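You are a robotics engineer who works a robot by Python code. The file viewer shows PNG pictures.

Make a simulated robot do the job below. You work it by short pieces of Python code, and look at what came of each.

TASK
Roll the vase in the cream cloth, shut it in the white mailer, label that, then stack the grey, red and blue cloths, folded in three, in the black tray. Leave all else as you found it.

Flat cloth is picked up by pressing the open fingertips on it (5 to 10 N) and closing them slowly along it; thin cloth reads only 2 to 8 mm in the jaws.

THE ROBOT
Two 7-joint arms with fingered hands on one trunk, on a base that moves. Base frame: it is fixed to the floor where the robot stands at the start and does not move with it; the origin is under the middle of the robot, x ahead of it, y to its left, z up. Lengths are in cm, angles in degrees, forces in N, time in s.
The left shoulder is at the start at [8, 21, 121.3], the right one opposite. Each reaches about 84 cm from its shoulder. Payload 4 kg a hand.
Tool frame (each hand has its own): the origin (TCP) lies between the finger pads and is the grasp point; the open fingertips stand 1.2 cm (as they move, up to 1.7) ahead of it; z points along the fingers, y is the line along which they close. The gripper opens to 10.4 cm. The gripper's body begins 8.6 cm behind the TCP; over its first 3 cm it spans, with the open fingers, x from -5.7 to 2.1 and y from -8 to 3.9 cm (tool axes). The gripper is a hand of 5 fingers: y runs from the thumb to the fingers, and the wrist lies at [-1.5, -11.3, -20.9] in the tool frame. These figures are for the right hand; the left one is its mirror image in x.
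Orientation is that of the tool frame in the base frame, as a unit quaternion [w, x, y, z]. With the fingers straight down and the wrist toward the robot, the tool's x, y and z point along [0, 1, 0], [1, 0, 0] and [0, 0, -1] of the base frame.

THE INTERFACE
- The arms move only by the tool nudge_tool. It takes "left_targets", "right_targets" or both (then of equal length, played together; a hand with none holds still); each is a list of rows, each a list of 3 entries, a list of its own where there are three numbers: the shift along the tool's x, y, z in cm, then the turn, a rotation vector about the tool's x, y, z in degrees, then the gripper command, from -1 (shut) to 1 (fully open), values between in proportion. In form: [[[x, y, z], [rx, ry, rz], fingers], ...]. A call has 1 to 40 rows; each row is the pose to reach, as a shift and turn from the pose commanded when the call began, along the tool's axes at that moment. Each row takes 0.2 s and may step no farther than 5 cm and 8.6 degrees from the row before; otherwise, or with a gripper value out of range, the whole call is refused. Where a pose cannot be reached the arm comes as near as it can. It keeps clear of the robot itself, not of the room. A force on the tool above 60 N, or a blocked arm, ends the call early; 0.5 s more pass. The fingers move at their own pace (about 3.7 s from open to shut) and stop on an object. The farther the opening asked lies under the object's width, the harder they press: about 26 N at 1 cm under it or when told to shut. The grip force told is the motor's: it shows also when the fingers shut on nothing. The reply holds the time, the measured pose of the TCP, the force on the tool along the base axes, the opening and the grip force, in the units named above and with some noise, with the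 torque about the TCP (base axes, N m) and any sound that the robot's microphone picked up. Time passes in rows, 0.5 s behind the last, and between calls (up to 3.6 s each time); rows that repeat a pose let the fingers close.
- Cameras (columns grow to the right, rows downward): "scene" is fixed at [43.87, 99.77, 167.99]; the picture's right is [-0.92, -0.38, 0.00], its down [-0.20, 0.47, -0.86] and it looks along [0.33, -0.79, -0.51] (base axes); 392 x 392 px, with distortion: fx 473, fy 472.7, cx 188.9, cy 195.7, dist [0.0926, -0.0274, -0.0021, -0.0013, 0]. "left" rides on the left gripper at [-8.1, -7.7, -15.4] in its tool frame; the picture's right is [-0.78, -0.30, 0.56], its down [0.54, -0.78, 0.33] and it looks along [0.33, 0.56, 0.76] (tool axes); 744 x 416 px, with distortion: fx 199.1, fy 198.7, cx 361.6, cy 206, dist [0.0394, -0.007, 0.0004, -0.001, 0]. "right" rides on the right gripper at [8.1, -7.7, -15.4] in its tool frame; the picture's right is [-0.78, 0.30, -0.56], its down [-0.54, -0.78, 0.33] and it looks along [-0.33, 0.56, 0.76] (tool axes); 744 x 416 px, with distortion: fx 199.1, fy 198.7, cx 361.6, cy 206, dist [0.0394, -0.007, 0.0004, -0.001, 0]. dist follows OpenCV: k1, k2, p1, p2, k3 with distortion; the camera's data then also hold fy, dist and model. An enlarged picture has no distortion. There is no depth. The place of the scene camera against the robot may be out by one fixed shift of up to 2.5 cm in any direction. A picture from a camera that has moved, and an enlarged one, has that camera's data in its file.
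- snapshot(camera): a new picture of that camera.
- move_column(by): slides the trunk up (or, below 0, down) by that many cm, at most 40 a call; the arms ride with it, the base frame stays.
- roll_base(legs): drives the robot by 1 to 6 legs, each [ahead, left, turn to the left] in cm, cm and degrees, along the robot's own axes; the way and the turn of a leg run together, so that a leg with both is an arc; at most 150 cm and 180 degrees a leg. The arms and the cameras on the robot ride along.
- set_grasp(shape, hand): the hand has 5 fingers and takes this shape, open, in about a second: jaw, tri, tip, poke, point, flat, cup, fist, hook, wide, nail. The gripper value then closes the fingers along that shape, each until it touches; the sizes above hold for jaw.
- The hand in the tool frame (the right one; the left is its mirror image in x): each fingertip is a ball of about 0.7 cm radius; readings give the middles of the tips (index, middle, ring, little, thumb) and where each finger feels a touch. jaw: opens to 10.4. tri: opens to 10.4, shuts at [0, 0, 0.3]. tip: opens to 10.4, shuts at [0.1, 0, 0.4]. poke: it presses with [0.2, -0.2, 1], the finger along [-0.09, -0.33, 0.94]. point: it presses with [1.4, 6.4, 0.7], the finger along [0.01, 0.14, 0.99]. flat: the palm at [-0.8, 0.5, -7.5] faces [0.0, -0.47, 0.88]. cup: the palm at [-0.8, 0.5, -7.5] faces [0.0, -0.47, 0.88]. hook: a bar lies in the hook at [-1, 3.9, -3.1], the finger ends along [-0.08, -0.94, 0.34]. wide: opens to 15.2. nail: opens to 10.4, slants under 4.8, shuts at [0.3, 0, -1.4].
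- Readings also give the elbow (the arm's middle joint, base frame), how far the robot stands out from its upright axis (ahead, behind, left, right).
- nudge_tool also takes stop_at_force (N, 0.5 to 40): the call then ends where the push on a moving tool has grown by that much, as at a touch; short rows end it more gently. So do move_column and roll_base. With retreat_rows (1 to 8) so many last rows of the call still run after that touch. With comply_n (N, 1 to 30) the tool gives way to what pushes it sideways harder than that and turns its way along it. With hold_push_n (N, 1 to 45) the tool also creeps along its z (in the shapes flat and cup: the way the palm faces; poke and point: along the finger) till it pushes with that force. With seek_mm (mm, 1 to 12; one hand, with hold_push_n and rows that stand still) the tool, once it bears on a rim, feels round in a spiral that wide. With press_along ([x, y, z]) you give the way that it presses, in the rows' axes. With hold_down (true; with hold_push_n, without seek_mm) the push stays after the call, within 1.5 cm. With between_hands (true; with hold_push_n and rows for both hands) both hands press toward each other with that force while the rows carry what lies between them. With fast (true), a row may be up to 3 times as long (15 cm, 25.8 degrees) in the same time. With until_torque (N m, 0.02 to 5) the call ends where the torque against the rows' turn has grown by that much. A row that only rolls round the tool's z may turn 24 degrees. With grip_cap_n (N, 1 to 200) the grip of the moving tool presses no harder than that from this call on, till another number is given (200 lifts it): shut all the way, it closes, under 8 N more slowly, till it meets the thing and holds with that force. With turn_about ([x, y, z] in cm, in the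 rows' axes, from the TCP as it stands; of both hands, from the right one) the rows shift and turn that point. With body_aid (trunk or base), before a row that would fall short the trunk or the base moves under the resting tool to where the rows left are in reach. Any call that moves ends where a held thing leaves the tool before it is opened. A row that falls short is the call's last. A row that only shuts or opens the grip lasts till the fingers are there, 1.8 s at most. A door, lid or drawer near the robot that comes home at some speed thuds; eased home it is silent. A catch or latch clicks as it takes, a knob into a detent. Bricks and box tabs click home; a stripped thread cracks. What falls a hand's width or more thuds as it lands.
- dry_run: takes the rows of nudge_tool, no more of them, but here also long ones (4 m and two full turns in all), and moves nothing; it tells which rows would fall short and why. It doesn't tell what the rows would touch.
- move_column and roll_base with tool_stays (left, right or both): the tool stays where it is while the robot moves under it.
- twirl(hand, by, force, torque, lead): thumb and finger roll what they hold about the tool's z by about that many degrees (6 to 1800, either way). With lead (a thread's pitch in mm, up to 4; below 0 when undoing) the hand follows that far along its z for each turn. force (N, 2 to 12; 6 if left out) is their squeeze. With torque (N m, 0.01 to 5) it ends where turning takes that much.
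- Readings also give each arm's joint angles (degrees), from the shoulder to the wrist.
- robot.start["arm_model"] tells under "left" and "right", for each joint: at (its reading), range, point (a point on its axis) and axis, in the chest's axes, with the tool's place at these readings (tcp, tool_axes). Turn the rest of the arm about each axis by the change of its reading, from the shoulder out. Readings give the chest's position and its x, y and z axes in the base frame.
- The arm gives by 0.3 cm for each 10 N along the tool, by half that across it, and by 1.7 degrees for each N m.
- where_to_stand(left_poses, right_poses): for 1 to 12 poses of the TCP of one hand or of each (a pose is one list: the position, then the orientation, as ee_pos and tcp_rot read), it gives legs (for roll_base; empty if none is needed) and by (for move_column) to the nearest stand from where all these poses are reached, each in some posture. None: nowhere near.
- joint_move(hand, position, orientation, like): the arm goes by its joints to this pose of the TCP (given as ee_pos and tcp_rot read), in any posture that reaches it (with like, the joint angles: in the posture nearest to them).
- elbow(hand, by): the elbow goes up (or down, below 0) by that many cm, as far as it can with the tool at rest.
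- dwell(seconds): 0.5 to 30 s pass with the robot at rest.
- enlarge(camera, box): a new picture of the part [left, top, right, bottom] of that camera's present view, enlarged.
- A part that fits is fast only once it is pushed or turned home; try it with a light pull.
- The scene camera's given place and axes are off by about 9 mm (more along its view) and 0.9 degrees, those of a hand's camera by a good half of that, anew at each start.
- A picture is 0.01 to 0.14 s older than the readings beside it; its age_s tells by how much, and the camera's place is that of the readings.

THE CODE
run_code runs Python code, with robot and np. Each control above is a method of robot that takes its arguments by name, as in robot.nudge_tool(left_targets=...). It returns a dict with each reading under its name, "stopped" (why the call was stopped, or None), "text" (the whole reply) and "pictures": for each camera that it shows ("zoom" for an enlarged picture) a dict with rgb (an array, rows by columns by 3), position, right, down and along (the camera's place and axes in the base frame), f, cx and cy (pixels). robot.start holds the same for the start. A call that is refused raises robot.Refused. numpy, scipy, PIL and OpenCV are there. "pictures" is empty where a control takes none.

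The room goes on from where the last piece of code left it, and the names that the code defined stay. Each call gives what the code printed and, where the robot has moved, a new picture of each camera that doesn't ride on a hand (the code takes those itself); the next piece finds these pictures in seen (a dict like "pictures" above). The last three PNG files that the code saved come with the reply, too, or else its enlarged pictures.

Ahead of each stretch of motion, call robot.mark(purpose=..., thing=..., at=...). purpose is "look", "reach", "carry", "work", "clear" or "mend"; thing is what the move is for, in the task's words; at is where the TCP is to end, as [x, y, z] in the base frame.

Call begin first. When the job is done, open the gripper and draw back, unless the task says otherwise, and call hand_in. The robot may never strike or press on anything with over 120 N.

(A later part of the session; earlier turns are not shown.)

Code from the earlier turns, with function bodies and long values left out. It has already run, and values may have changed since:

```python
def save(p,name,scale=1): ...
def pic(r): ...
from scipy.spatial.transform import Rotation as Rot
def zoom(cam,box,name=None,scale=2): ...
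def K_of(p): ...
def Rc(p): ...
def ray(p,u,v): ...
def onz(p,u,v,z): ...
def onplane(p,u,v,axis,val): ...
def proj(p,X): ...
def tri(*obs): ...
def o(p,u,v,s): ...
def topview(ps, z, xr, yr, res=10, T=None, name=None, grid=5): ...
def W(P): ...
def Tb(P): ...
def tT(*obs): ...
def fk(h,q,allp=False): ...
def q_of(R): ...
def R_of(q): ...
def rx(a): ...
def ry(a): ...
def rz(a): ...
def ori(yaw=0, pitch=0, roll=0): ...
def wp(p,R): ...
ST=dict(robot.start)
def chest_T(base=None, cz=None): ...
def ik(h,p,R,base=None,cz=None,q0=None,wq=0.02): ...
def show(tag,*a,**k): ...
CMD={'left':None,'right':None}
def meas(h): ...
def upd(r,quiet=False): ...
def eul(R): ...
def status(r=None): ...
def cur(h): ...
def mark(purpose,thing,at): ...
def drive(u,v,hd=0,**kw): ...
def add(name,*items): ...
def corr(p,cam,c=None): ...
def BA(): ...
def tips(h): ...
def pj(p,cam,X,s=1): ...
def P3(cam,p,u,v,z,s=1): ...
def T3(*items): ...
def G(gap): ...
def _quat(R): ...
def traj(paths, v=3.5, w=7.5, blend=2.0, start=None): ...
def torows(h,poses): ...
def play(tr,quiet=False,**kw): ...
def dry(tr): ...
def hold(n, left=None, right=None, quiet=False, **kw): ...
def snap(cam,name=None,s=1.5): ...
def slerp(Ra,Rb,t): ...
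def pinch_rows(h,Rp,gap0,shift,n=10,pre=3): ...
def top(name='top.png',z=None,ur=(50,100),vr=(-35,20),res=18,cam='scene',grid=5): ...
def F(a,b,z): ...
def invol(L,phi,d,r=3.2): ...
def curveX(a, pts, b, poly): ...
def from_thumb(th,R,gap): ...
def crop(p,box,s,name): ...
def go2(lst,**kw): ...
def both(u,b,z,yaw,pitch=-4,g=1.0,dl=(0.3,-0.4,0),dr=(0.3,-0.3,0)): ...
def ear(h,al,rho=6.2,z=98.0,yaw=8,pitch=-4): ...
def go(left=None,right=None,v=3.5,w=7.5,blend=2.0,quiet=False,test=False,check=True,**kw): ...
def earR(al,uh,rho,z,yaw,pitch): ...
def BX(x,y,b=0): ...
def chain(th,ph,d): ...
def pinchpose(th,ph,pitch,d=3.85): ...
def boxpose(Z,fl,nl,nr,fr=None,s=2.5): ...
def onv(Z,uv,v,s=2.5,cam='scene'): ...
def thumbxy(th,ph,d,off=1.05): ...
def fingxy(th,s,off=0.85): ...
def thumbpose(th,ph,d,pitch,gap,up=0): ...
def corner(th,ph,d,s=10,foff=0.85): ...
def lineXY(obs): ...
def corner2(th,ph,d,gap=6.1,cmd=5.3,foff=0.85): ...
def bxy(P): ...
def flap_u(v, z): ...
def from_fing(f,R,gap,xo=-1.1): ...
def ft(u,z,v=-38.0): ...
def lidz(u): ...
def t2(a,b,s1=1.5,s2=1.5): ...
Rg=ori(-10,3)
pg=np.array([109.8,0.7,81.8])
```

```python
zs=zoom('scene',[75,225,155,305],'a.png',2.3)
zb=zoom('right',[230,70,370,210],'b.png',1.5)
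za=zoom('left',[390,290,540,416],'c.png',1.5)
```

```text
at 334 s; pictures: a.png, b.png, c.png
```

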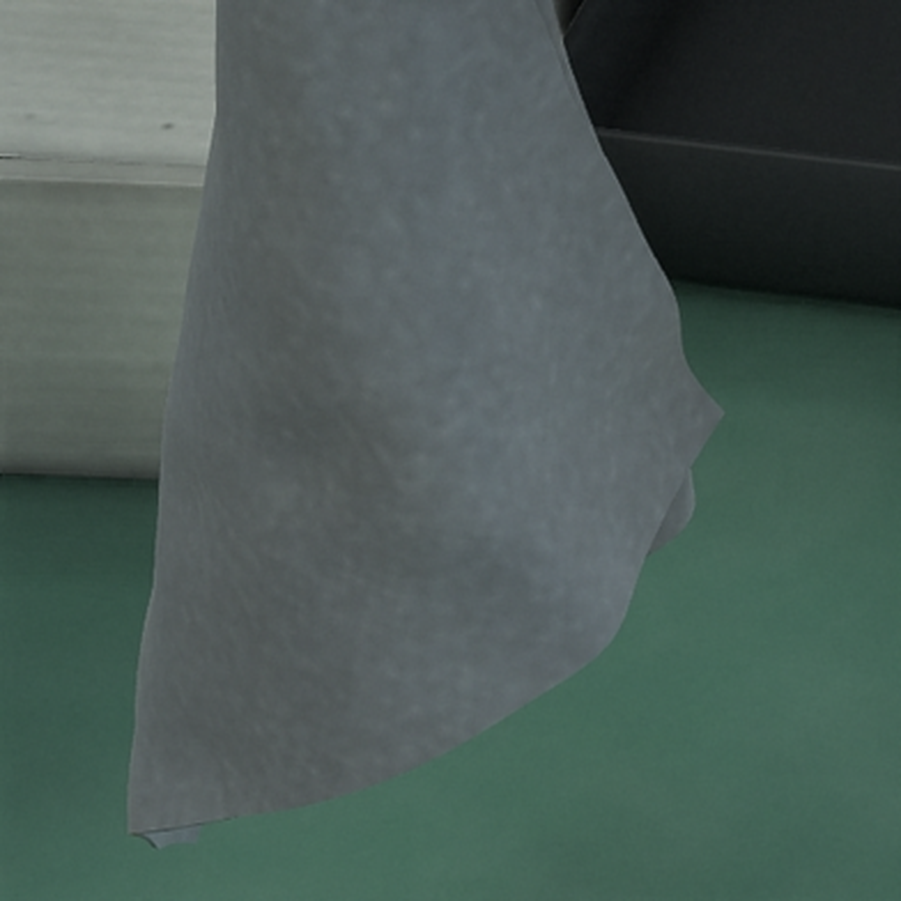

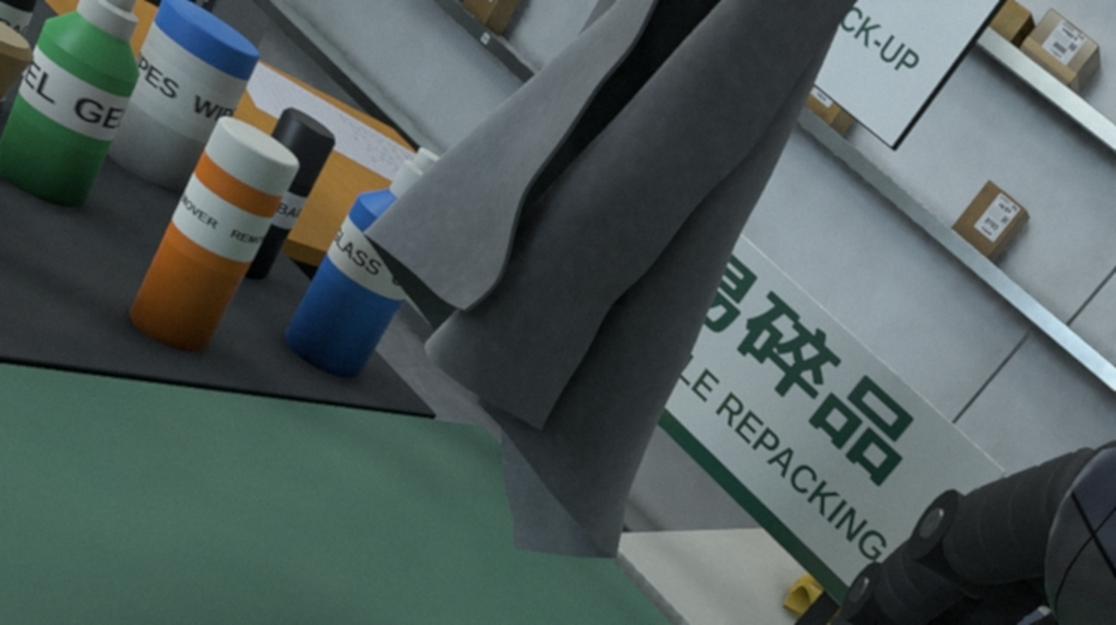

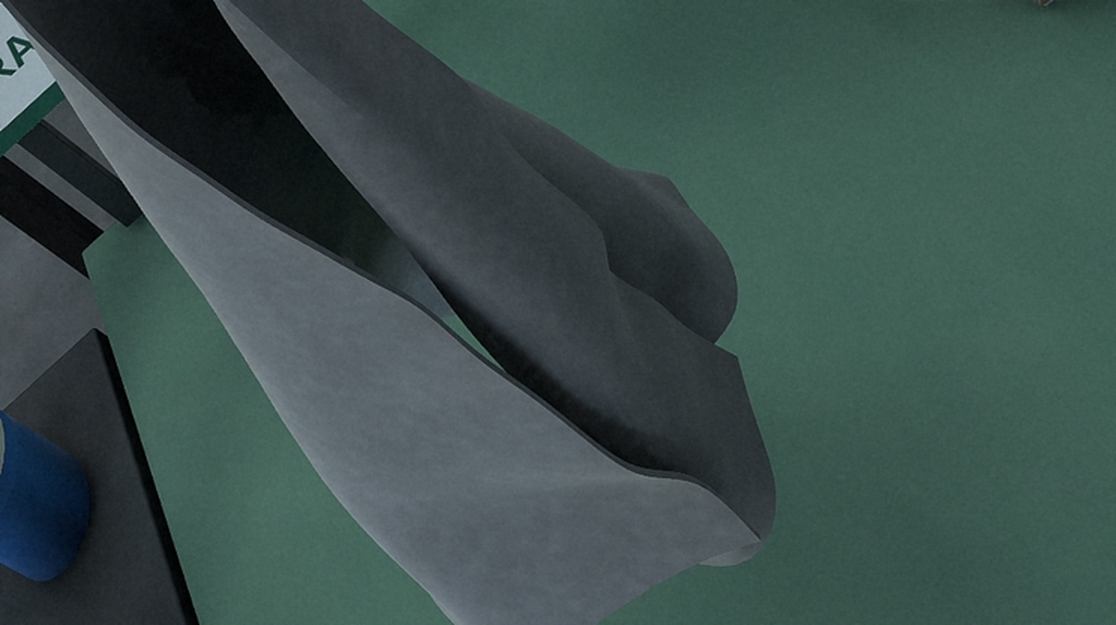

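```python
def t3(l=None,r=None,s=None,sl=1.5,sr=1.5,ss=2.3):
    it=[]
    if l: it.append(('left',za,*l,sl))
    if r: it.append(('right',zb,*r,sr))
    if s: it.append(('scene',zs,*s,ss))
    X,e=T3(*it); return X.round(2),e
pin=meas('left')[0]
for nm,a in dict(C1=dict(l=(760,540),r=(466,310),s=(724,411)),C1b=dict(l=(760,540),r=(466,310)),C2=dict(l=(738,357),r=(541,429)),h2=dict(l=(610,268),r=(615,300)),f1=dict(r=(364,233),s=(612,640)),f2=dict(r=(426,347),s=(692,510)),low=dict(r=(515,548),s=(157,847)),low2=dict(r=(617,557),s=(157,847)),low3=dict(r=(515,548),s=(128,832))).items():
    X,e=t3(**a); print(nm,X,e,np.linalg.norm(X-pin).round(1))
print(Tb(corr(za,'left')['position']).round(1),Tb(corr(zb,'right')['position']).round(1))
```

```text
C1 [91.12 -2.21 98.58] [0.15, 0.12, 0.04] 21.1
C1b [91.13 -2.23 98.6 ] [0.13, 0.13] 21.1
C2 [94.46 -4.28 96.23] [0.15, 0.15] 22.9
h2 [ 95.02  -3.51 101.02] [0.15, 0.15] 18.0
f1 [92.27  3.75 97.47] [0.04, 0.04] 22.6
f2 [91.62 -1.2  96.64] [0.11, 0.11] 22.9
low [103.75  -0.41  87.08] [0.17, 0.17] 32.5
low2 [105.4   -2.44  87.62] [2.04, 2.04] 32.3
low3 [104.18  -0.38  87.15] [0.49, 0.49] 32.5
[ 80.7  -4.8 128.4] [ 69.3 -21.  107.2]
at 334 s; pictures: none, as the robot has not moved
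```

```python
def match(camA,pA,ptsA,sA,camB,pB,curveB,sB):
    cb=np.array(curveB,float); t=np.linspace(0,len(cb)-1,25*len(cb)); cu=np.c_[np.interp(t,range(len(cb)),cb[:,0]),np.interp(t,range(len(cb)),cb[:,1])]
    out=[]
    for a in ptsA:
        res=[T3((camA,pA,*a,sA),(camB,pB,*b,sB)) for b in cu]; er=np.array([x[1][0] for x in res])
        mins=[i for i in range(len(er)) if er[i]<0.25 and er[i]<=er[max(0,i-1)] and er[i]<=er[min(len(er)-1,i+1)]]
        out.append([(res[i][0].round(1).tolist(),er[i]) for i in mins]); print(a,out[-1])
    return out
_=match('right',zb,[(617,557),(590,530),(560,495),(530,462),(500,428)],1.5,'left',za,[(620,166),(668,178),(700,220),(728,255),(738,295),(730,322),(715,343)],1.5)
_=match('right',zb,[(660,255),(700,205),(735,165),(575,370)],1.5,'left',za,[(420,40),(470,85),(515,150),(590,215),(610,268),(670,310),(738,357)],1.5)
```

```text
(617, 557) [([102.2, -5.5, 91.2], np.float64(0.1)), ([102.1, -5.6, 91.3], np.float64(0.1)), ([102.1, -5.6, 91.3], np.float64(0.1)), ([102.0, -5.6, 91.3], np.float64(0.1)), ([101.9, -5.6, 91.3], np.float64(0.1)), ([101.9, -5.7, 91.4], np.float64(0.1)), ([101.8, -5.7, 91.4], np.float64(0.1)), ([101.8, -5.7, 91.4], np.float64(0.1)), ([101.7, -5.8, 91.5], np.float64(0.1)), ([101.6, -5.8, 91.5], np.float64(0.11)), ([101.5, -5.8, 91.5], np.float64(0.11)), ([101.5, -5.9, 91.6], np.float64(0.11)), ([101.4, -5.9, 91.6], np.float64(0.11)), ([101.4, -5.9, 91.6], np.float64(0.11)), ([101.3, -5.9, 91.6], np.float64(0.11)), ([101.3, -6.0, 91.7], np.float64(0.11)), ([101.2, -6.0, 91.7], np.float64(0.11)), ([101.1, -6.0, 91.7], np.float64(0.11)), ([101.1, -6.1, 91.8], np.float64(0.11)), ([101.0, -6.1, 91.8], np.float64(0.11)), ([101.0, -6.1, 91.8], np.float64(0.11)), ([100.9, -6.1, 91.8], np.float64(0.11)), ([100.9,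 -6.2, 91.9], np.float64(0.11)), ([100.8, -6.2, 91.9], np.float64(0.12)), ([100.7, -6.2, 92.0], np.float64(0.12)), ([100.7, -6.3, 92.0], np.float64(0.12)), ([100.6, -6.3, 92.0], np.float64(0.12)), ([100.3, -6.3, 92.1], np.float64(0.01)), ([100.2, -6.4, 92.1], np.float64(0.01))]
(590, 530) [([97.7, -6.0, 93.3], np.float64(0.01)), ([97.6, -6.1, 93.3], np.float64(0.01))]
(560, 495) [([96.2, -5.1, 94.1], np.float64(0.0))]
(530, 462) [([95.6, -4.0, 94.6], np.float64(0.24))]
(500, 428) []
(660, 255) [([94.7, -4.0, 103.1], np.float64(0.01)), ([94.7, -4.0, 103.1], np.float64(0.01))]
(700, 205) [([95.0, -4.0, 105.0], np.float64(0.01)), ([94.9, -4.0, 105.0], np.float64(0.01))]
(735, 165) [([95.3, -4.0, 106.6], np.float64(0.01)), ([95.3, -4.0, 106.6], np.float64(0.01))]
(575, 370) [([95.1, -3.8, 98.4], np.float64(0.21)), ([94.4, -4.1, 98.5], np.float64(0.09)), ([94.0, -4.3, 98.6], np.float64(0.01)), ([93.9, -4.3, 98.7], np.float64(0.0)), ([93.6, -4.4, 98.7], np.float64(0.05))]
at 334 s; pictures: none, as the robot has not moved
```

```python
def match(camA,pA,ptsA,sA,camB,pB,curveB,sB):
    cb=np.array(curveB,float); t=np.linspace(0,len(cb)-1,12*len(cb)); cu=np.c_[np.interp(t,range(len(cb)),cb[:,0]),np.interp(t,range(len(cb)),cb[:,1])]
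    ca,cB=corr(pA,camA),corr(pB,camB); rb=[o(cB,*b,sB) for b in cu]; out=[]
    for a in ptsA:
        ra=o(ca,*a,sA); res=[tri(ra,x) for x in rb]
        er=np.array([abs(np.dot(np.cross(ra[1],x[1])/np.linalg.norm(np.cross(ra[1],x[1])),np.array(ra[0])-x[0])) for x in rb])
        mins=[i for i in range(len(er)) if er[i]<0.5 and er[i]<=er[max(0,i-1)] and er[i]<=er[min(len(er)-1,i+1)]]
        out.append([Tb(res[i][0]) for i in mins]); print(a,[(Tb(res[i][0]).round(1).tolist(),round(er[i],2)) for i in mins])
    return out
print('hem1'); _=match('right',zb,[(497,283),(512,245),(528,190),(565,135),(610,75),(650,10)],1.5,'left',za,[(760,540),(730,508),(700,485),(665,474),(630,467),(570,420),(500,368),(410,298),(270,220),(135,130)],1.5)
print('hem1 s'); _=match('scene',zs,[(690,370),(680,330),(674,290),(640,230),(600,150)],2.3,'right',zb,[(466,310),(485,298),(500,278),(512,245),(528,190),(565,135),(610,75),(650,10)],1.5)
print('bottom'); _=match('right',zb,[(440,292),(415,272),(390,253)],1.5,'scene',zs,[(724,411),(690,467),(650,545),(630,595),(612,640)],2.3)
```

```text
hem1
Traceback (most recent call last):
  File "code140", line 10, in <module>
    print('hem1'); _=match('right',zb,[(497,283),(512,245),(528,190),(565,135),(610,75),(650,10)],1.5,'left',za,[(760,540),(730,508),(700,485),(665,474),(630,467),(570,420),(500,368),(410,298),(270,220),(135,130)],1.5)
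                     ~~~~~^^^^^^^^^^^^^^^^^^^^^^^^^^^^^^^^^^^^^^^^^^^^^^^^^^^^^^^^^^^^^^^^^^^^^^^^^^^^^^^^^^^^^^^^^^^^^^^^^^^^^^^^^^^^^^^^^^^^^^^^^^^^^^^^^^^^^^^^^^^^^^^^^^^^^^^^^^^^^^^^^^^^^^^^^^^^^^^^^^^^^^^^^^^^^^^^
  File "code140", line 6, in match
    er=np.array([abs(np.dot(np.cross(ra[1],x[1])/np.linalg.norm(np.cross(ra[1],x[1])),np.array(ra[0])-x[0])) for x in rb])
                            ~~~~~~~~^^^^^^^^^^^^
ValueError: At least one array has zero dimension
at 334 s; pictures: none, as the robot has not moved
```

```python
def match(camA,pA,ptsA,sA,camB,pB,curveB,sB):
    cb=np.array(curveB,float); t=np.linspace(0,len(cb)-1,15*len(cb)); cu=np.c_[np.interp(t,range(len(cb)),cb[:,0]),np.interp(t,range(len(cb)),cb[:,1])]
    ca,cB=corr(pA,camA),corr(pB,camB); ob=[o(cB,*b,sB) for b in cu]; rb=[ray(*x) for x in ob]; out=[]
    for a in ptsA:
        oa=o(ca,*a,sA); ra=ray(*oa)
        er=np.array([abs(np.dot(np.cross(ra[1],x[1])/np.linalg.norm(np.cross(ra[1],x[1])),ra[0]-x[0])) for x in rb])
        mins=[i for i in range(len(er)) if er[i]<0.5 and er[i]<=er[max(0,i-1)] and er[i]<=er[min(len(er)-1,i+1)]]
        X=[Tb(tri(oa,ob[i])[0]) for i in mins]; out.append(X); print(a,[(x.round(1).tolist(),round(float(er[i]),2)) for x,i in zip(X,mins)])
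    return out
print('hem1'); _=match('right',zb,[(497,283),(512,245),(528,190),(565,135),(610,75),(650,10)],1.5,'left',za,[(760,540),(730,508),(700,485),(665,474),(630,467),(570,420),(500,368),(410,298),(270,220),(135,130)],1.5)
print('hem1 s'); _=match('scene',zs,[(690,370),(680,330),(674,290),(640,230),(600,150)],2.3,'right',zb,[(466,310),(485,298),(500,278),(512,245),(528,190),(565,135),(610,75),(650,10)],1.5)
print('bottom'); _=match('right',zb,[(440,292),(415,272),(390,253)],1.5,'scene',zs,[(724,411),(690,467),(650,545),(630,595),(612,640)],2.3)
print('sfold'); _=match('right',zb,[(445,322),(525,215),(580,155),(650,75),(710,10)],1.5,'left',za,[(740,520),(600,450),(510,380),(420,270),(330,160),(220,5)],1.5)
```

```text
hem1
(497, 283) [([91.3, -2.3, 99.8], 0.0), ([93.0, -1.0, 99.2], 0.24)]
(512, 245) [([90.9, -2.4, 101.0], 0.01), ([92.4, -1.2, 100.6], 0.19)]
(528, 190) [([90.1, -2.6, 102.7], 0.01), ([91.7, -1.4, 102.4], 0.26)]
(565, 135) [([90.2, -2.6, 104.4], 0.11), ([91.4, -1.6, 104.3], 0.01)]
(610, 75) [([92.1, -1.2, 106.2], 0.01)]
(650, 10) [([92.3, -1.0, 108.2], 0.0)]
hem1 s
(690, 370) [([91.7, -2.0, 99.8], 0.02)]
(680, 330) [([91.7, -1.6, 101.1], 0.0)]
(674, 290) [([91.7, -1.2, 102.3], 0.03)]
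(640, 230) [([92.2, -0.9, 104.0], 0.03)]
(600, 150) [([92.8, -0.6, 106.2], 0.03)]
bottom
(440, 292) [([91.6, -0.5, 98.2], 0.01)]
(415, 272) [([92.0, 1.0, 97.9], 0.01)]
(390, 253) [([92.1, 2.4, 97.7], 0.01)]
sfold
(445, 322) []
(525, 215) [([91.2, -2.0, 101.8], 0.01)]
(580, 155) [([93.3, -0.8, 103.9], 0.0)]
(650, 75) [([93.6, -1.0, 106.9], 0.04)]
(710, 10) [([94.1, -1.2, 109.4], 0.02)]
at 334 s; pictures: none, as the robot has not moved
```

```python
def hs(az,tilt,lean=0):
    # right hand 'handshake': z toward azimuth az, tilted down by tilt; y horizontal to the right of it
    a,t=np.radians(az),np.radians(tilt); d=np.array([np.cos(a),np.sin(a),0]); y=np.array([np.sin(a),-np.cos(a),0])
    z=d*np.cos(t)+[0,0,-np.sin(t)]; x=np.cross(y,z); R=np.c_[x,y,z]
    return R@Rot.from_rotvec([0,0,np.radians(lean)]).as_matrix()
def from_idx(f,R,gap,h='right'): return np.array(f,float)-R@np.array([0.6 if h=='right' else -0.6,gap/2+0.74,0.42])
Rh=hs(112,30); print(Rh.round(2))
pre=from_idx([96.5,-7.6,104.8],Rh,6)
show('pre','right',pre,Rh,None,None,np.array(ST['right_joint angles']))
mark('reach','grey cloth',[93.3,-3.2,98.4])
r=go(right=[(pre+[-2,-4,0],slerp(cur('right')[1],Rh,0.8),G(6)),(pre,Rh,G(6))],v=2.5,w=7)
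print(tips('right').round(1))
zb=zoom('right',[230,130,450,340],'b.png',1.5)
za=zoom('left',[380,250,580,416],'c.png',1.5)
```

```text
[[-0.19  0.93 -0.32]
 [ 0.46  0.37  0.8 ]
 [ 0.87  0.   -0.5 ]]
pre [ -6.  43.   1.  74.  57. -81.  16.] err 0.0 0.0 elb [ 64.2 -33.7  98.1] wr [ 89.8 -31.4 113.7]
  > right joints allow a turn about the tool's z of: [120.0, -80.0]
L [ 97.06  -1.98 118.83] ypr [-20.1  31.5  -0.1] F [1.8 0.7 0.2] gap 0.17 gf 26.1 q [-14  56  18 103  10 -94 -19] elb [ 68.  -0. 103.]
R [ 93.27  -9.61 104.54] ypr [22.3  0.3 59.9] F [ 1.5 -2.  -0.9] gap 5.88 gf 0.1 q [ -6  43   0  75  58 -81  16] elb [ 64. -34.  98.]
t 336.5 base [ 37.02 -15.04] 0.1 cz 121.32
[[ 96.4  -7.6 104.8]
 [ 96.8  -8.4 103.4]
 [ 97.3  -9.5 102.1]
 [ 98.  -11.2 101.4]
 [ 89.7 -10.7 104.4]]
at 336 s; pictures: scene, b.png, c.png
```

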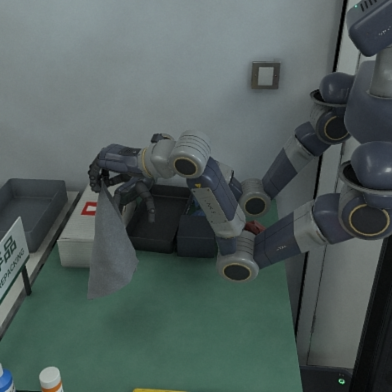

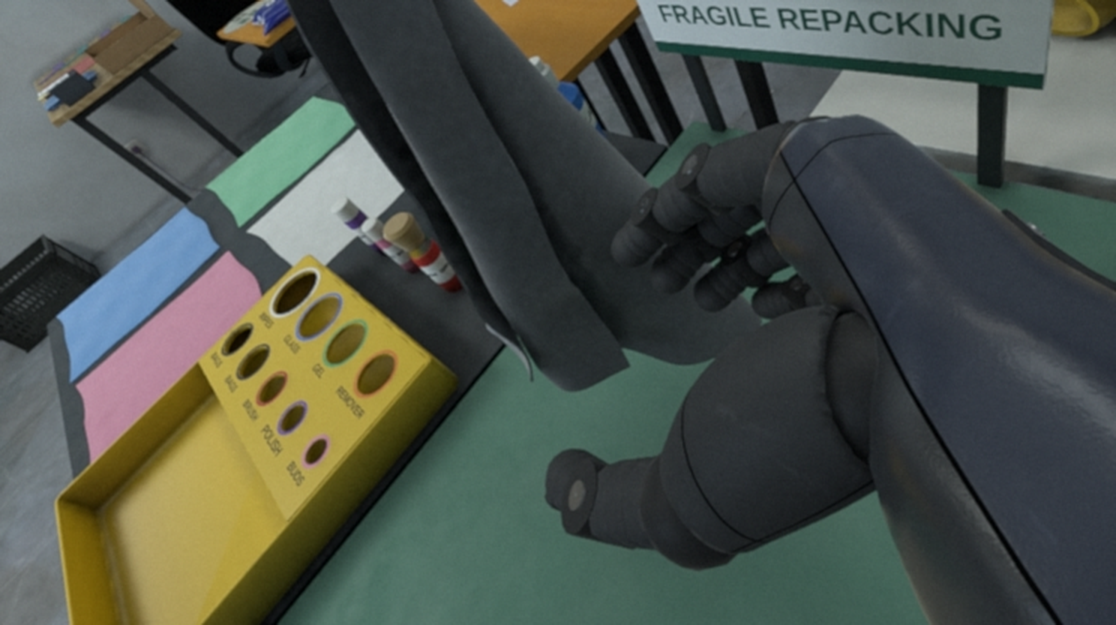

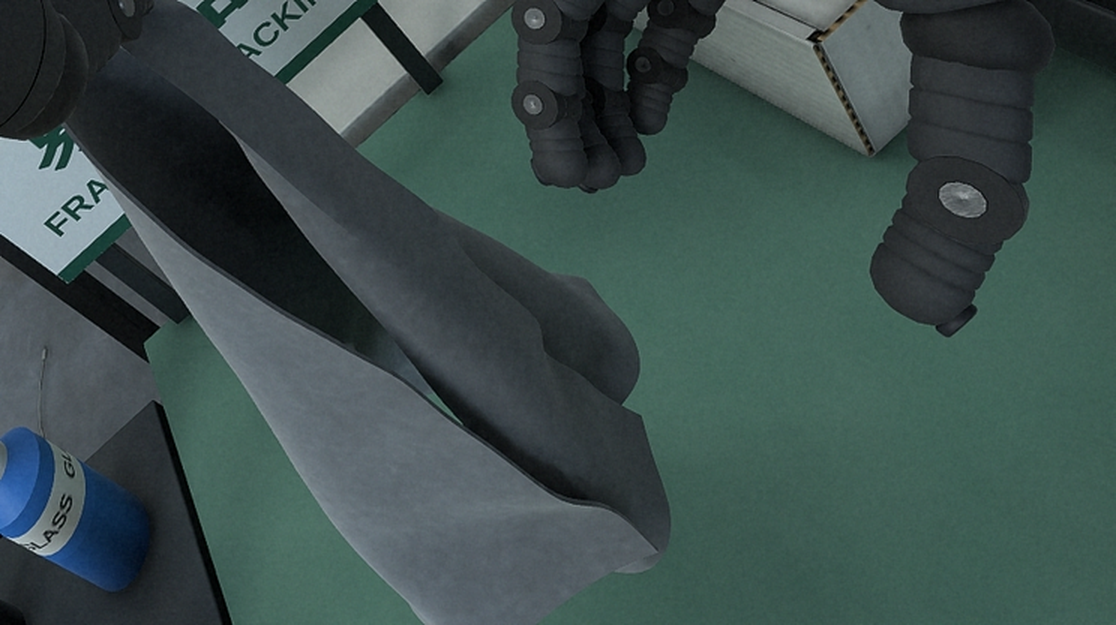

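```python
print('C2',t3(l=(641,416),r=(628,366)),'h2',t3(l=(544,350),r=(570,277)),'C1',t3(l=(657,550),r=(532,380)))
print('idx',t3(l=(558,163),r=(632,247)),tips('right')[0].round(2),'thumb',t3(l=(915,280),r=(575,478)),tips('right')[4].round(2))
_=match('right',zb,[(598,320),(545,232),(520,170),(490,120),(455,55)],1.5,'left',za,[(330,120),(400,185),(440,215),(470,255),(535,315),(544,350),(590,385),(641,416)],1.5)
print('body');_=match('right',zb,[(635,352),(660,360),(690,364),(715,358)],1.5,'left',za,[(583,278),(610,310),(632,338),(640,362),(634,388),(622,404)],1.5)
```

```text
C2 (array([94.45, -4.55, 96.85]), [0.06, 0.06]) h2 (array([ 94.94,  -3.72, 102.28]), [0.35, 0.35]) C1 (array([91.29, -2.51, 99.03]), [0.09, 0.09])
idx (array([ 96.28,  -7.8 , 105.19]), [0.0, 0.0]) [ 96.41  -7.58 104.82] thumb (array([ 89.61, -11.02, 104.75]), [0.01, 0.01]) [ 89.69 -10.71 104.38]
(598, 320) [([94.9, -3.9, 99.8], 0.02)]
(545, 232) [([95.4, -4.1, 105.4], 0.04)]
(520, 170) [([96.1, -4.1, 108.0], 0.01)]
(490, 120) [([96.3, -3.9, 110.0], 0.05)]
(455, 55) [([96.6, -3.8, 112.2], 0.24)]
body
(635, 352) [([94.8, -5.8, 98.9], 0.01), ([95.1, -4.3, 96.7], 0.28)]
(660, 360) [([95.5, -5.8, 97.0], 0.01), ([95.9, -4.3, 94.7], 0.13)]
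(690, 364) [([96.5, -5.9, 94.9], 0.0), ([97.1, -4.3, 92.2], 0.21)]
(715, 358) [([97.7, -6.2, 93.9], 0.02)]
at 336 s; pictures: none, as the robot has not moved
```

```python
zb=zoom('right',[170,20,400,280],'b.png',1.5)
za=zoom('left',[330,225,520,400],'c.png',1.5)
zs=zoom('scene',[85,165,155,275],'a.png',2.3)
```

```text
at 336 s; pictures: b.png, c.png, a.png
```

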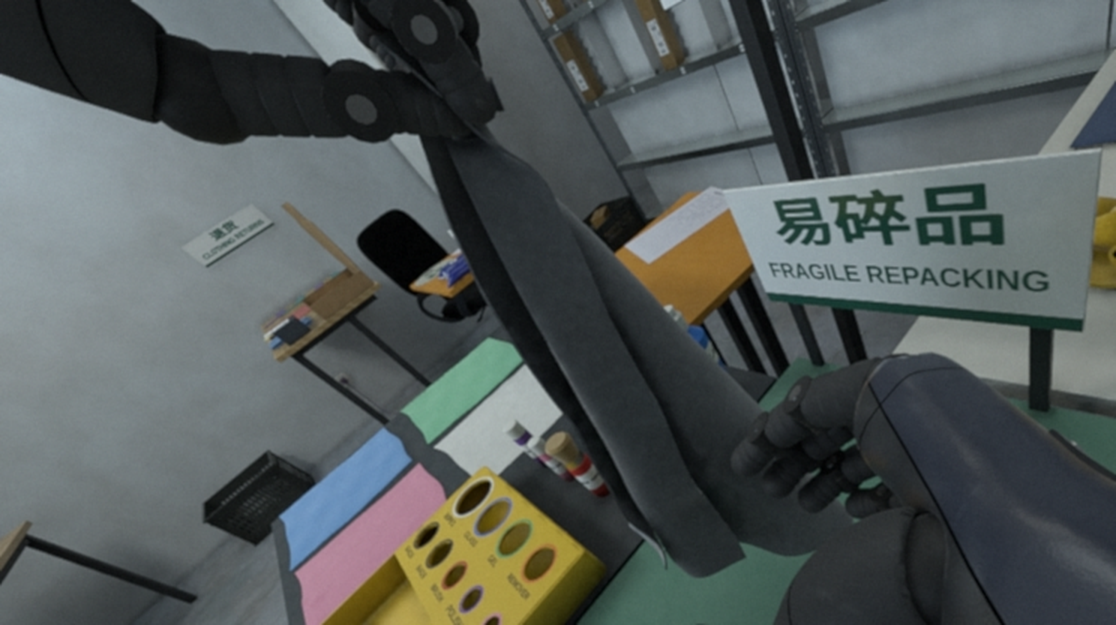

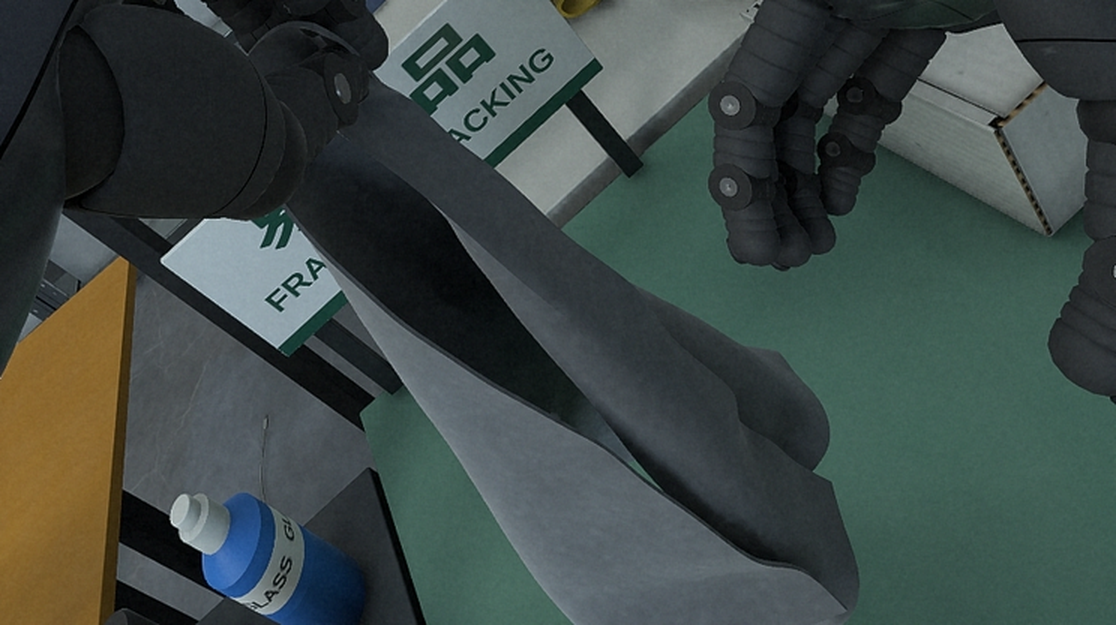

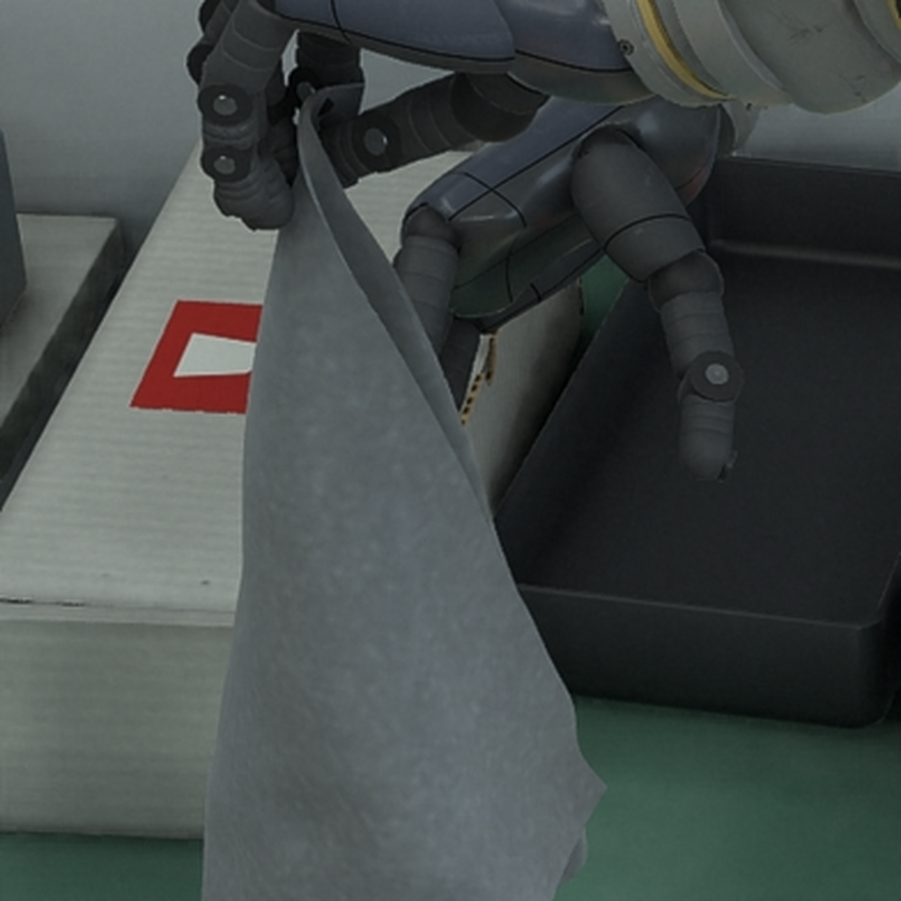

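```python
print('hem1'); _=match('left',za,[(330,262),(370,298),(410,328),(500,388),(590,438),(660,492),(745,553)],1.5,'right',zb,[(422,140),(432,180),(445,215),(478,290),(520,360),(565,420),(600,475),(628,520),(660,550)],1.5)
print('ridge'); _=match('left',za,[(380,160),(445,215),(490,285),(560,370),(620,440),(670,490)],1.5,'right',zb,[(443,140),(460,180),(480,220),(520,300),(560,370),(600,435),(630,500),(668,555)],1.5)
print('hem2'); _=match('left',za,[(430,115),(500,175),(570,235),(640,292),(690,355),(735,395),(742,420)],1.5,'right',zb,[(490,140),(530,165),(552,195),(585,260),(615,325),(655,400),(690,475),(720,520),(745,558)],1.5)
```

```text
hem1
(330, 262) [([95.3, 0.9, 116.3], 0.03)]
(370, 298) [([94.8, 0.7, 115.1], 0.07)]
(410, 328) [([94.4, 0.5, 113.9], 0.03)]
(500, 388) [([93.7, -0.1, 111.2], 0.04)]
(590, 438) [([93.2, -0.8, 108.4], 0.02)]
(660, 492) [([92.6, -1.1, 105.8], 0.04)]
(745, 553) [([91.9, -1.6, 102.6], 0.04)]
ridge
(380, 160) [([95.8, -1.7, 117.2], 0.02)]
(445, 215) [([95.2, -2.0, 115.1], 0.05)]
(490, 285) [([94.8, -1.5, 112.8], 0.06)]
(560, 370) [([94.2, -1.3, 109.5], 0.02)]
(620, 440) [([93.8, -1.1, 106.6], 0.04)]
(670, 490) [([93.2, -1.2, 104.6], 0.08)]
hem2
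(430, 115) [([97.6, -3.2, 115.8], 0.0)]
(500, 175) [([97.0, -3.5, 113.1], 0.05)]
(570, 235) [([96.4, -3.8, 110.4], 0.0)]
(640, 292) [([95.8, -4.2, 107.5], 0.02)]
(690, 355) [([95.4, -4.0, 104.6], 0.08)]
(735, 395) [([95.0, -4.2, 102.4], 0.03)]
(742, 420) [([95.1, -3.8, 101.2], 0.03)]
at 336 s; pictures: none, as the robot has not moved
```

```python
Rh=hs(116,32)
r=go(right=[(from_idx([96.2,-5.2,104.5],Rh,6),Rh,G(6)),(from_idx([96.8,-3.6,103.2],Rh,6),None,None)],v=[1.0,0.6],blend=1,check=False)
print(tips('right').round(1))
zb=zoom('right',[270,150,420,300],'b.png',1.5)
za=zoom('left',[400,270,540,410],'c.png',1.5)
```

```text
> right joints allow a turn about the tool's z of: [110.0, -70.0]
L [ 97.07  -1.96 118.82] ypr [-20.1  31.5  -0.1] F [2.  0.3 0.5] gap 0.17 gf 26.7 q [-14  56  18 103  10 -94 -19] elb [ 68.  -0. 103.]
R [ 93.81  -5.93 102.93] ypr [26.4  0.6 58. ] F [ 1.8 -1.3 -0.8] gap 5.88 gf 0.0 q [ -9  46  -2  68  58 -78  12] elb [ 65. -33.  99.]
t 339.0 base [ 37.02 -15.04] 0.1 cz 121.32
[[ 96.8  -3.7 103.2]
 [ 97.2  -4.5 101.8]
 [ 97.9  -5.6 100.6]
 [ 98.7  -7.2  99.9]
 [ 90.3  -7.3 102.7]]
at 339 s; pictures: scene, b.png, c.png
```

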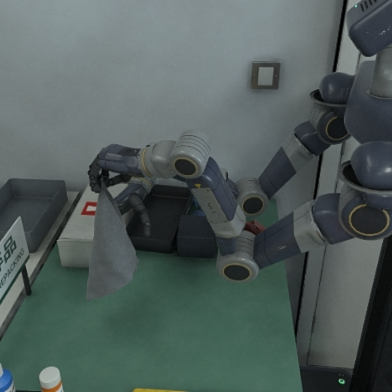

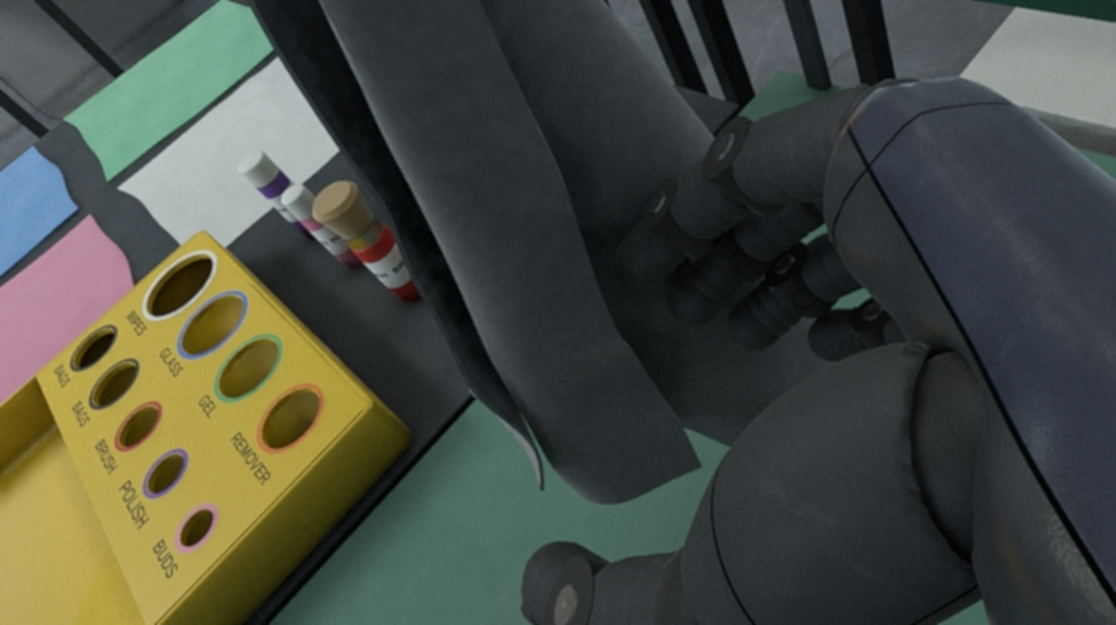

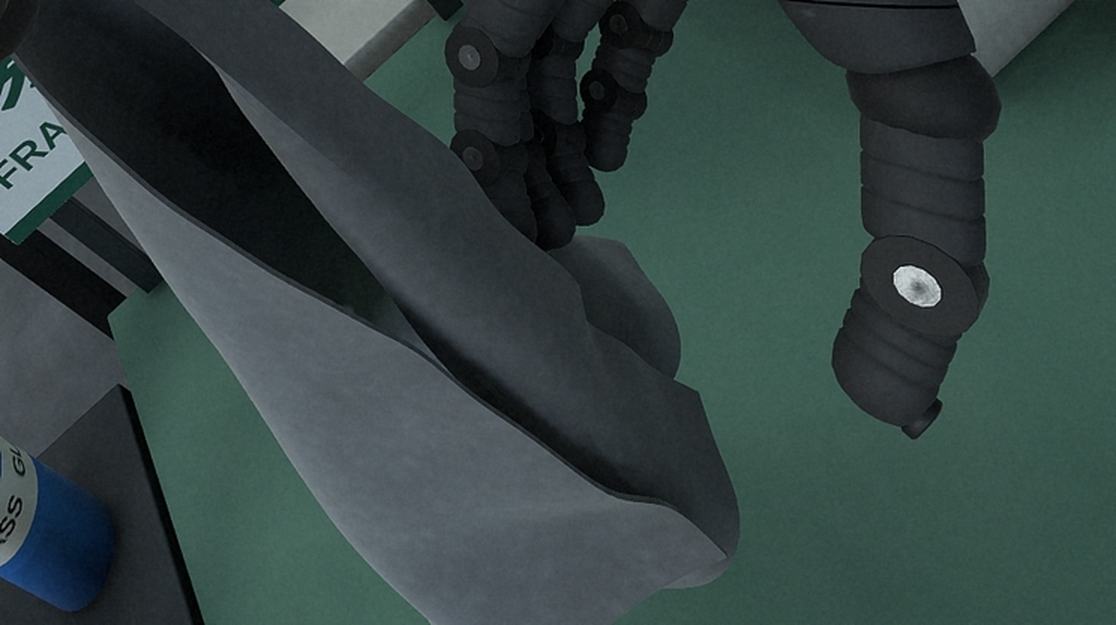

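```python
print('C2',t3(l=(699,391),r=(701,468)),'C1',t3(l=(727,556),r=(542,488)),'thumb',t3(l=(885,365),r=(560,585)),tips('right')[4].round(2))
_=match('right',zb,[(660,400),(622,338),(590,265),(560,180),(520,85)],1.5,'left',za,[(400,110),(450,150),(500,210),(555,262),(580,295),(590,328),(640,358),(699,391)],1.5)
print('ridge'); _=match('right',zb,[(380,130),(430,240),(490,360),(540,450)],1.5,'left',za,[(215,65),(280,170),(370,272),(440,360),(520,420),(600,485),(720,550)],1.5)
print('bottom'); _=match('right',zb,[(660,488),(620,503),(590,500)],1.5,'left',za,[(699,391),(720,450),(738,505),(738,540),(725,570)],1.5)
```

```text
C2 (array([94.65, -4.76, 96.77]), [0.05, 0.05]) C1 (array([91.28, -2.74, 99.01]), [0.09, 0.09]) thumb (array([ 90.17,  -7.76, 103.38]), [0.04, 0.04]) [ 90.32  -7.28 102.75]
(660, 400) [([95.0, -4.1, 99.5], 0.03)]
(622, 338) [([95.1, -4.2, 102.6], 0.02)]
(590, 265) [([95.4, -4.2, 105.1], 0.0)]
(560, 180) [([95.9, -4.2, 107.4], 0.01)]
(520, 85) [([96.3, -4.0, 109.6], 0.01)]
ridge
(380, 130) [([94.2, -1.3, 109.3], 0.0)]
(430, 240) [([93.6, -1.1, 106.3], 0.02)]
(490, 360) [([92.7, -1.6, 102.7], 0.03)]
(540, 450) [([92.1, -2.2, 99.6], 0.02)]
bottom
(660, 488) [([93.5, -4.3, 97.0], 0.01)]
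(620, 503) [([92.5, -3.7, 97.2], 0.01), ([92.6, -2.2, 94.8], 0.15)]
(590, 500) [([92.0, -3.7, 98.5], 0.0), ([92.0, -2.3, 96.4], 0.1)]
at 339 s; pictures: none, as the robot has not moved
```

```python
R1=hs(122,30); R2=hs(128,28)
mark('reach','grey cloth',[93.4,-3.3,98.3])
r=go(right=[(from_idx([95.7,-2.8,101.3],R1,6),R1,G(6)),(from_idx([94.2,-2.3,99.0],R2,5),R2,G(5))],v=0.7,blend=1,quiet=True)
zb=zoom('right',[270,150,420,300],'b.png',1.5)
za=zoom('left',[400,270,540,410],'c.png',1.5)
print(tips('right').round(1))
print('C2?',pj(za,'left',np.array([[94.65,-4.76,96.77]]),1.5))
```

```text
[[94.4 -2.3 99.2]
 [94.8 -3.  97.5]
 [95.6 -3.8 96.3]
 [96.8 -5.1 95.5]
 [89.4 -6.7 98.6]]
C2? [[696.46 389.32]]
at 341 s; pictures: scene, b.png, c.png
```

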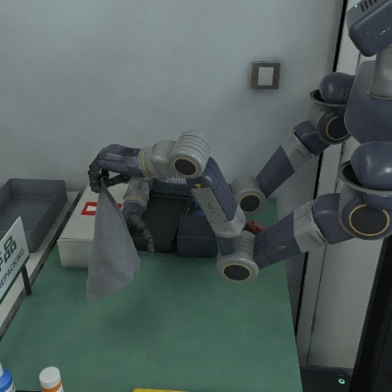

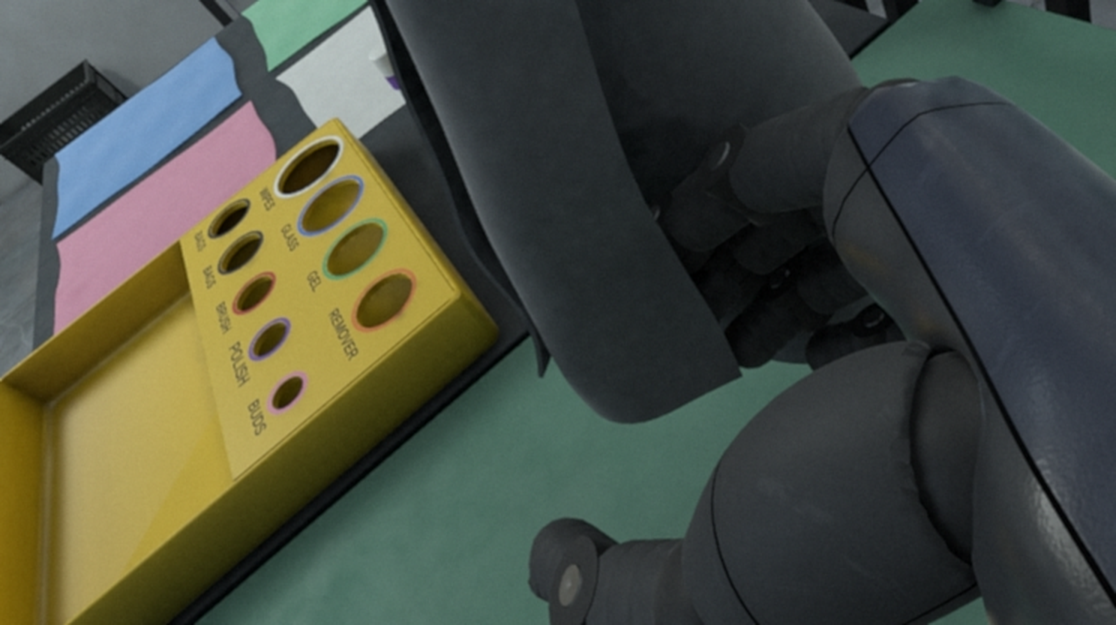

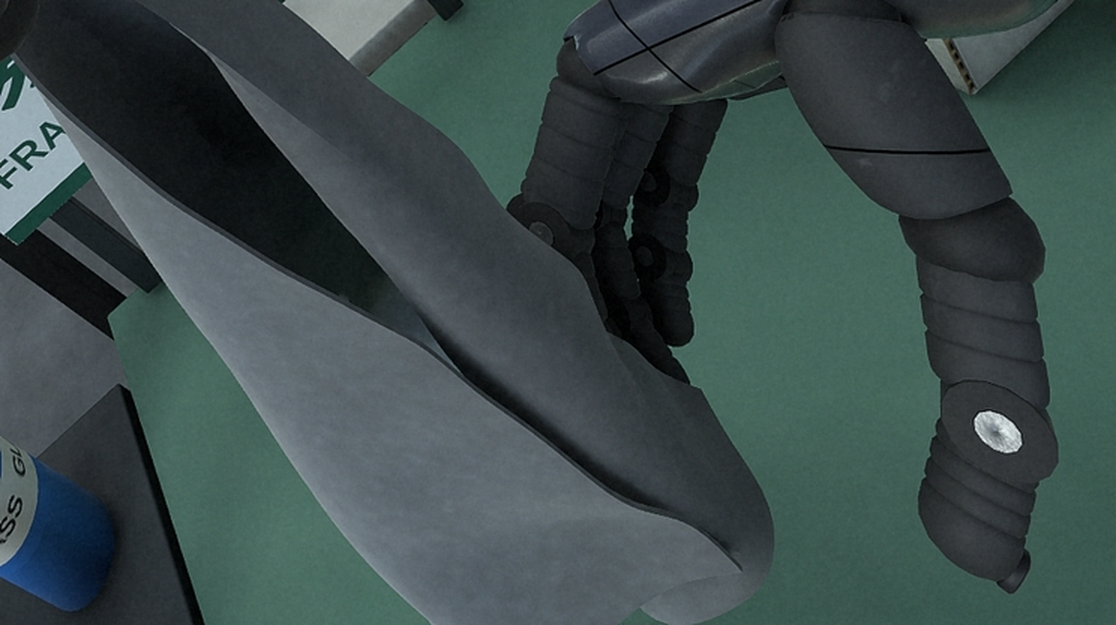

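```python
rows=[]
for i in range(1,10):
    g=5*(1-i/9); rows.append((from_idx(np.array([94.2,-2.3,99.0])-R2[:,1]*0.5*i/9,R2,g),R2,G(g) if i<9 else -1))
rows+=[rows[-1]]*2
r=play({'right':rows},grip_cap_n=200)
zb=zoom('right',[270,150,420,300],'b.png',1.5)
za=zoom('left',[400,270,540,410],'c.png',1.5)
```

```text
> right joints allow a turn about the tool's z of: [90.0, -30.0]
L [ 97.07  -1.96 118.82] ypr [-20.1  31.5  -0.1] F [2.  0.4 0.3] gap 0.17 gf 25.7 q [-14  56  18 103  10 -94 -19] elb [ 68.  -0. 103.]
R [93.74 -3.65 98.65] ypr [38.2  0.6 62. ] F [ 1.  -1.1  0.8] gap 0.0 gf 15.3 q [-11  52  -1  45  67 -80  -6] elb [ 67. -32. 101.]
t 344.1 base [ 37.02 -15.04] 0.1 cz 121.32
at 345 s; pictures: scene, b.png, c.png
```

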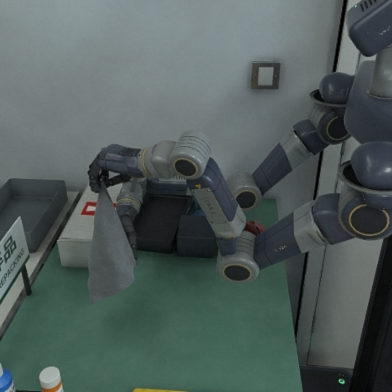

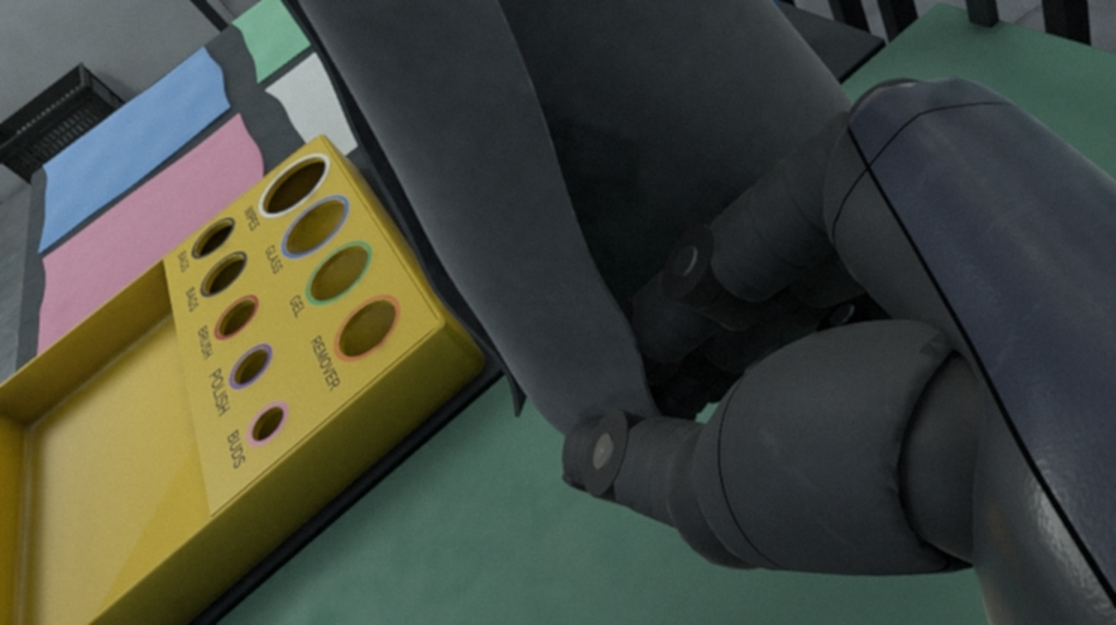

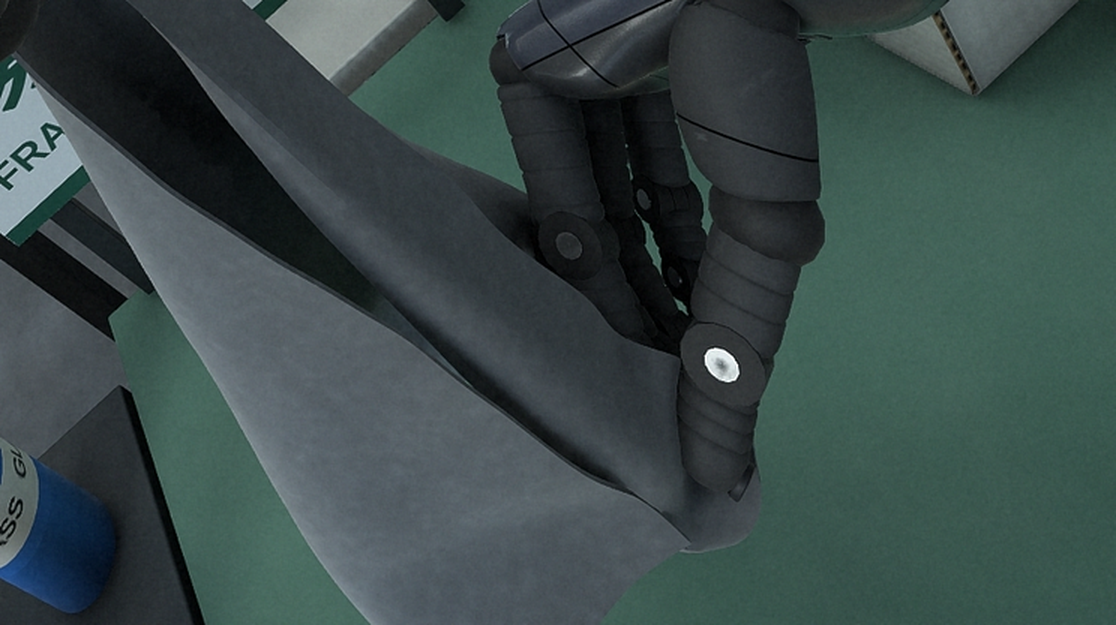

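```python
pL0,RL0=meas('left'); pR0,RR0=meas('right'); CMD['left']=CMD['right']=None
def spread(pL1,RL1,RR1,rel1,n=4,sag=0.6):
    pL0,RL0=cur('left'); pR0,RR0=cur('right'); a=pR0-pL0; la,lb=np.linalg.norm(a),np.linalg.norm(rel1); L=[];R=[]
    om=np.arccos(a@rel1/la/lb)
    for i in range(1,n+1):
        f=i/n; d=(np.sin((1-f)*om)*a/la+np.sin(f*om)*np.array(rel1)/lb)/np.sin(om)*(la+(lb-la)*f-sag*np.sin(np.pi*f))
        p=pL0+(np.array(pL1)-pL0)*np.array([f,f,f*f]); L.append((p,slerp(RL0,RL1,f),None)); R.append((p+d,slerp(RR0,RR1,f),None))
    return L,R
L,R=spread([93,3,112],ori(-20,24),ori(20,24),np.array([0,-19.8,0]))
mark('work','grey cloth',R[-1][0])
r=go(left=L,right=R,v=2.2,w=5.5)
zs=zoom('scene',[50,150,220,320],'a.png',2.3)
pr=snap('right','b.png',1.5); pl=snap('left','c.png',1.5)
```

```text
> left joints allow a turn about the tool's z of: [190.0, -190.0]
  > right joints allow a turn about the tool's z of: [160.0, -200.0]
L [ 93.05   2.9  112.  ] ypr [-20.1  24.2   0.1] F [-0.7 -1.  -0.4] gap 0.17 gf 25.8 q [ -10   47   22  110   14 -100  -25] elb [ 65.   2. 100.]
R [ 92.97 -16.7  112.11] ypr [20.2 24.1 -0. ] F [ 0.6  1.5 -0.7] gap 0.0 gf 26.1 q [ -3  49 -22 106  10 -90  13] elb [ 66. -36. 100.]
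t 348.7 base [ 37.02 -15.04] 0.1 cz 121.38
at 350 s; pictures: scene, a.png, b.png, c.png
```

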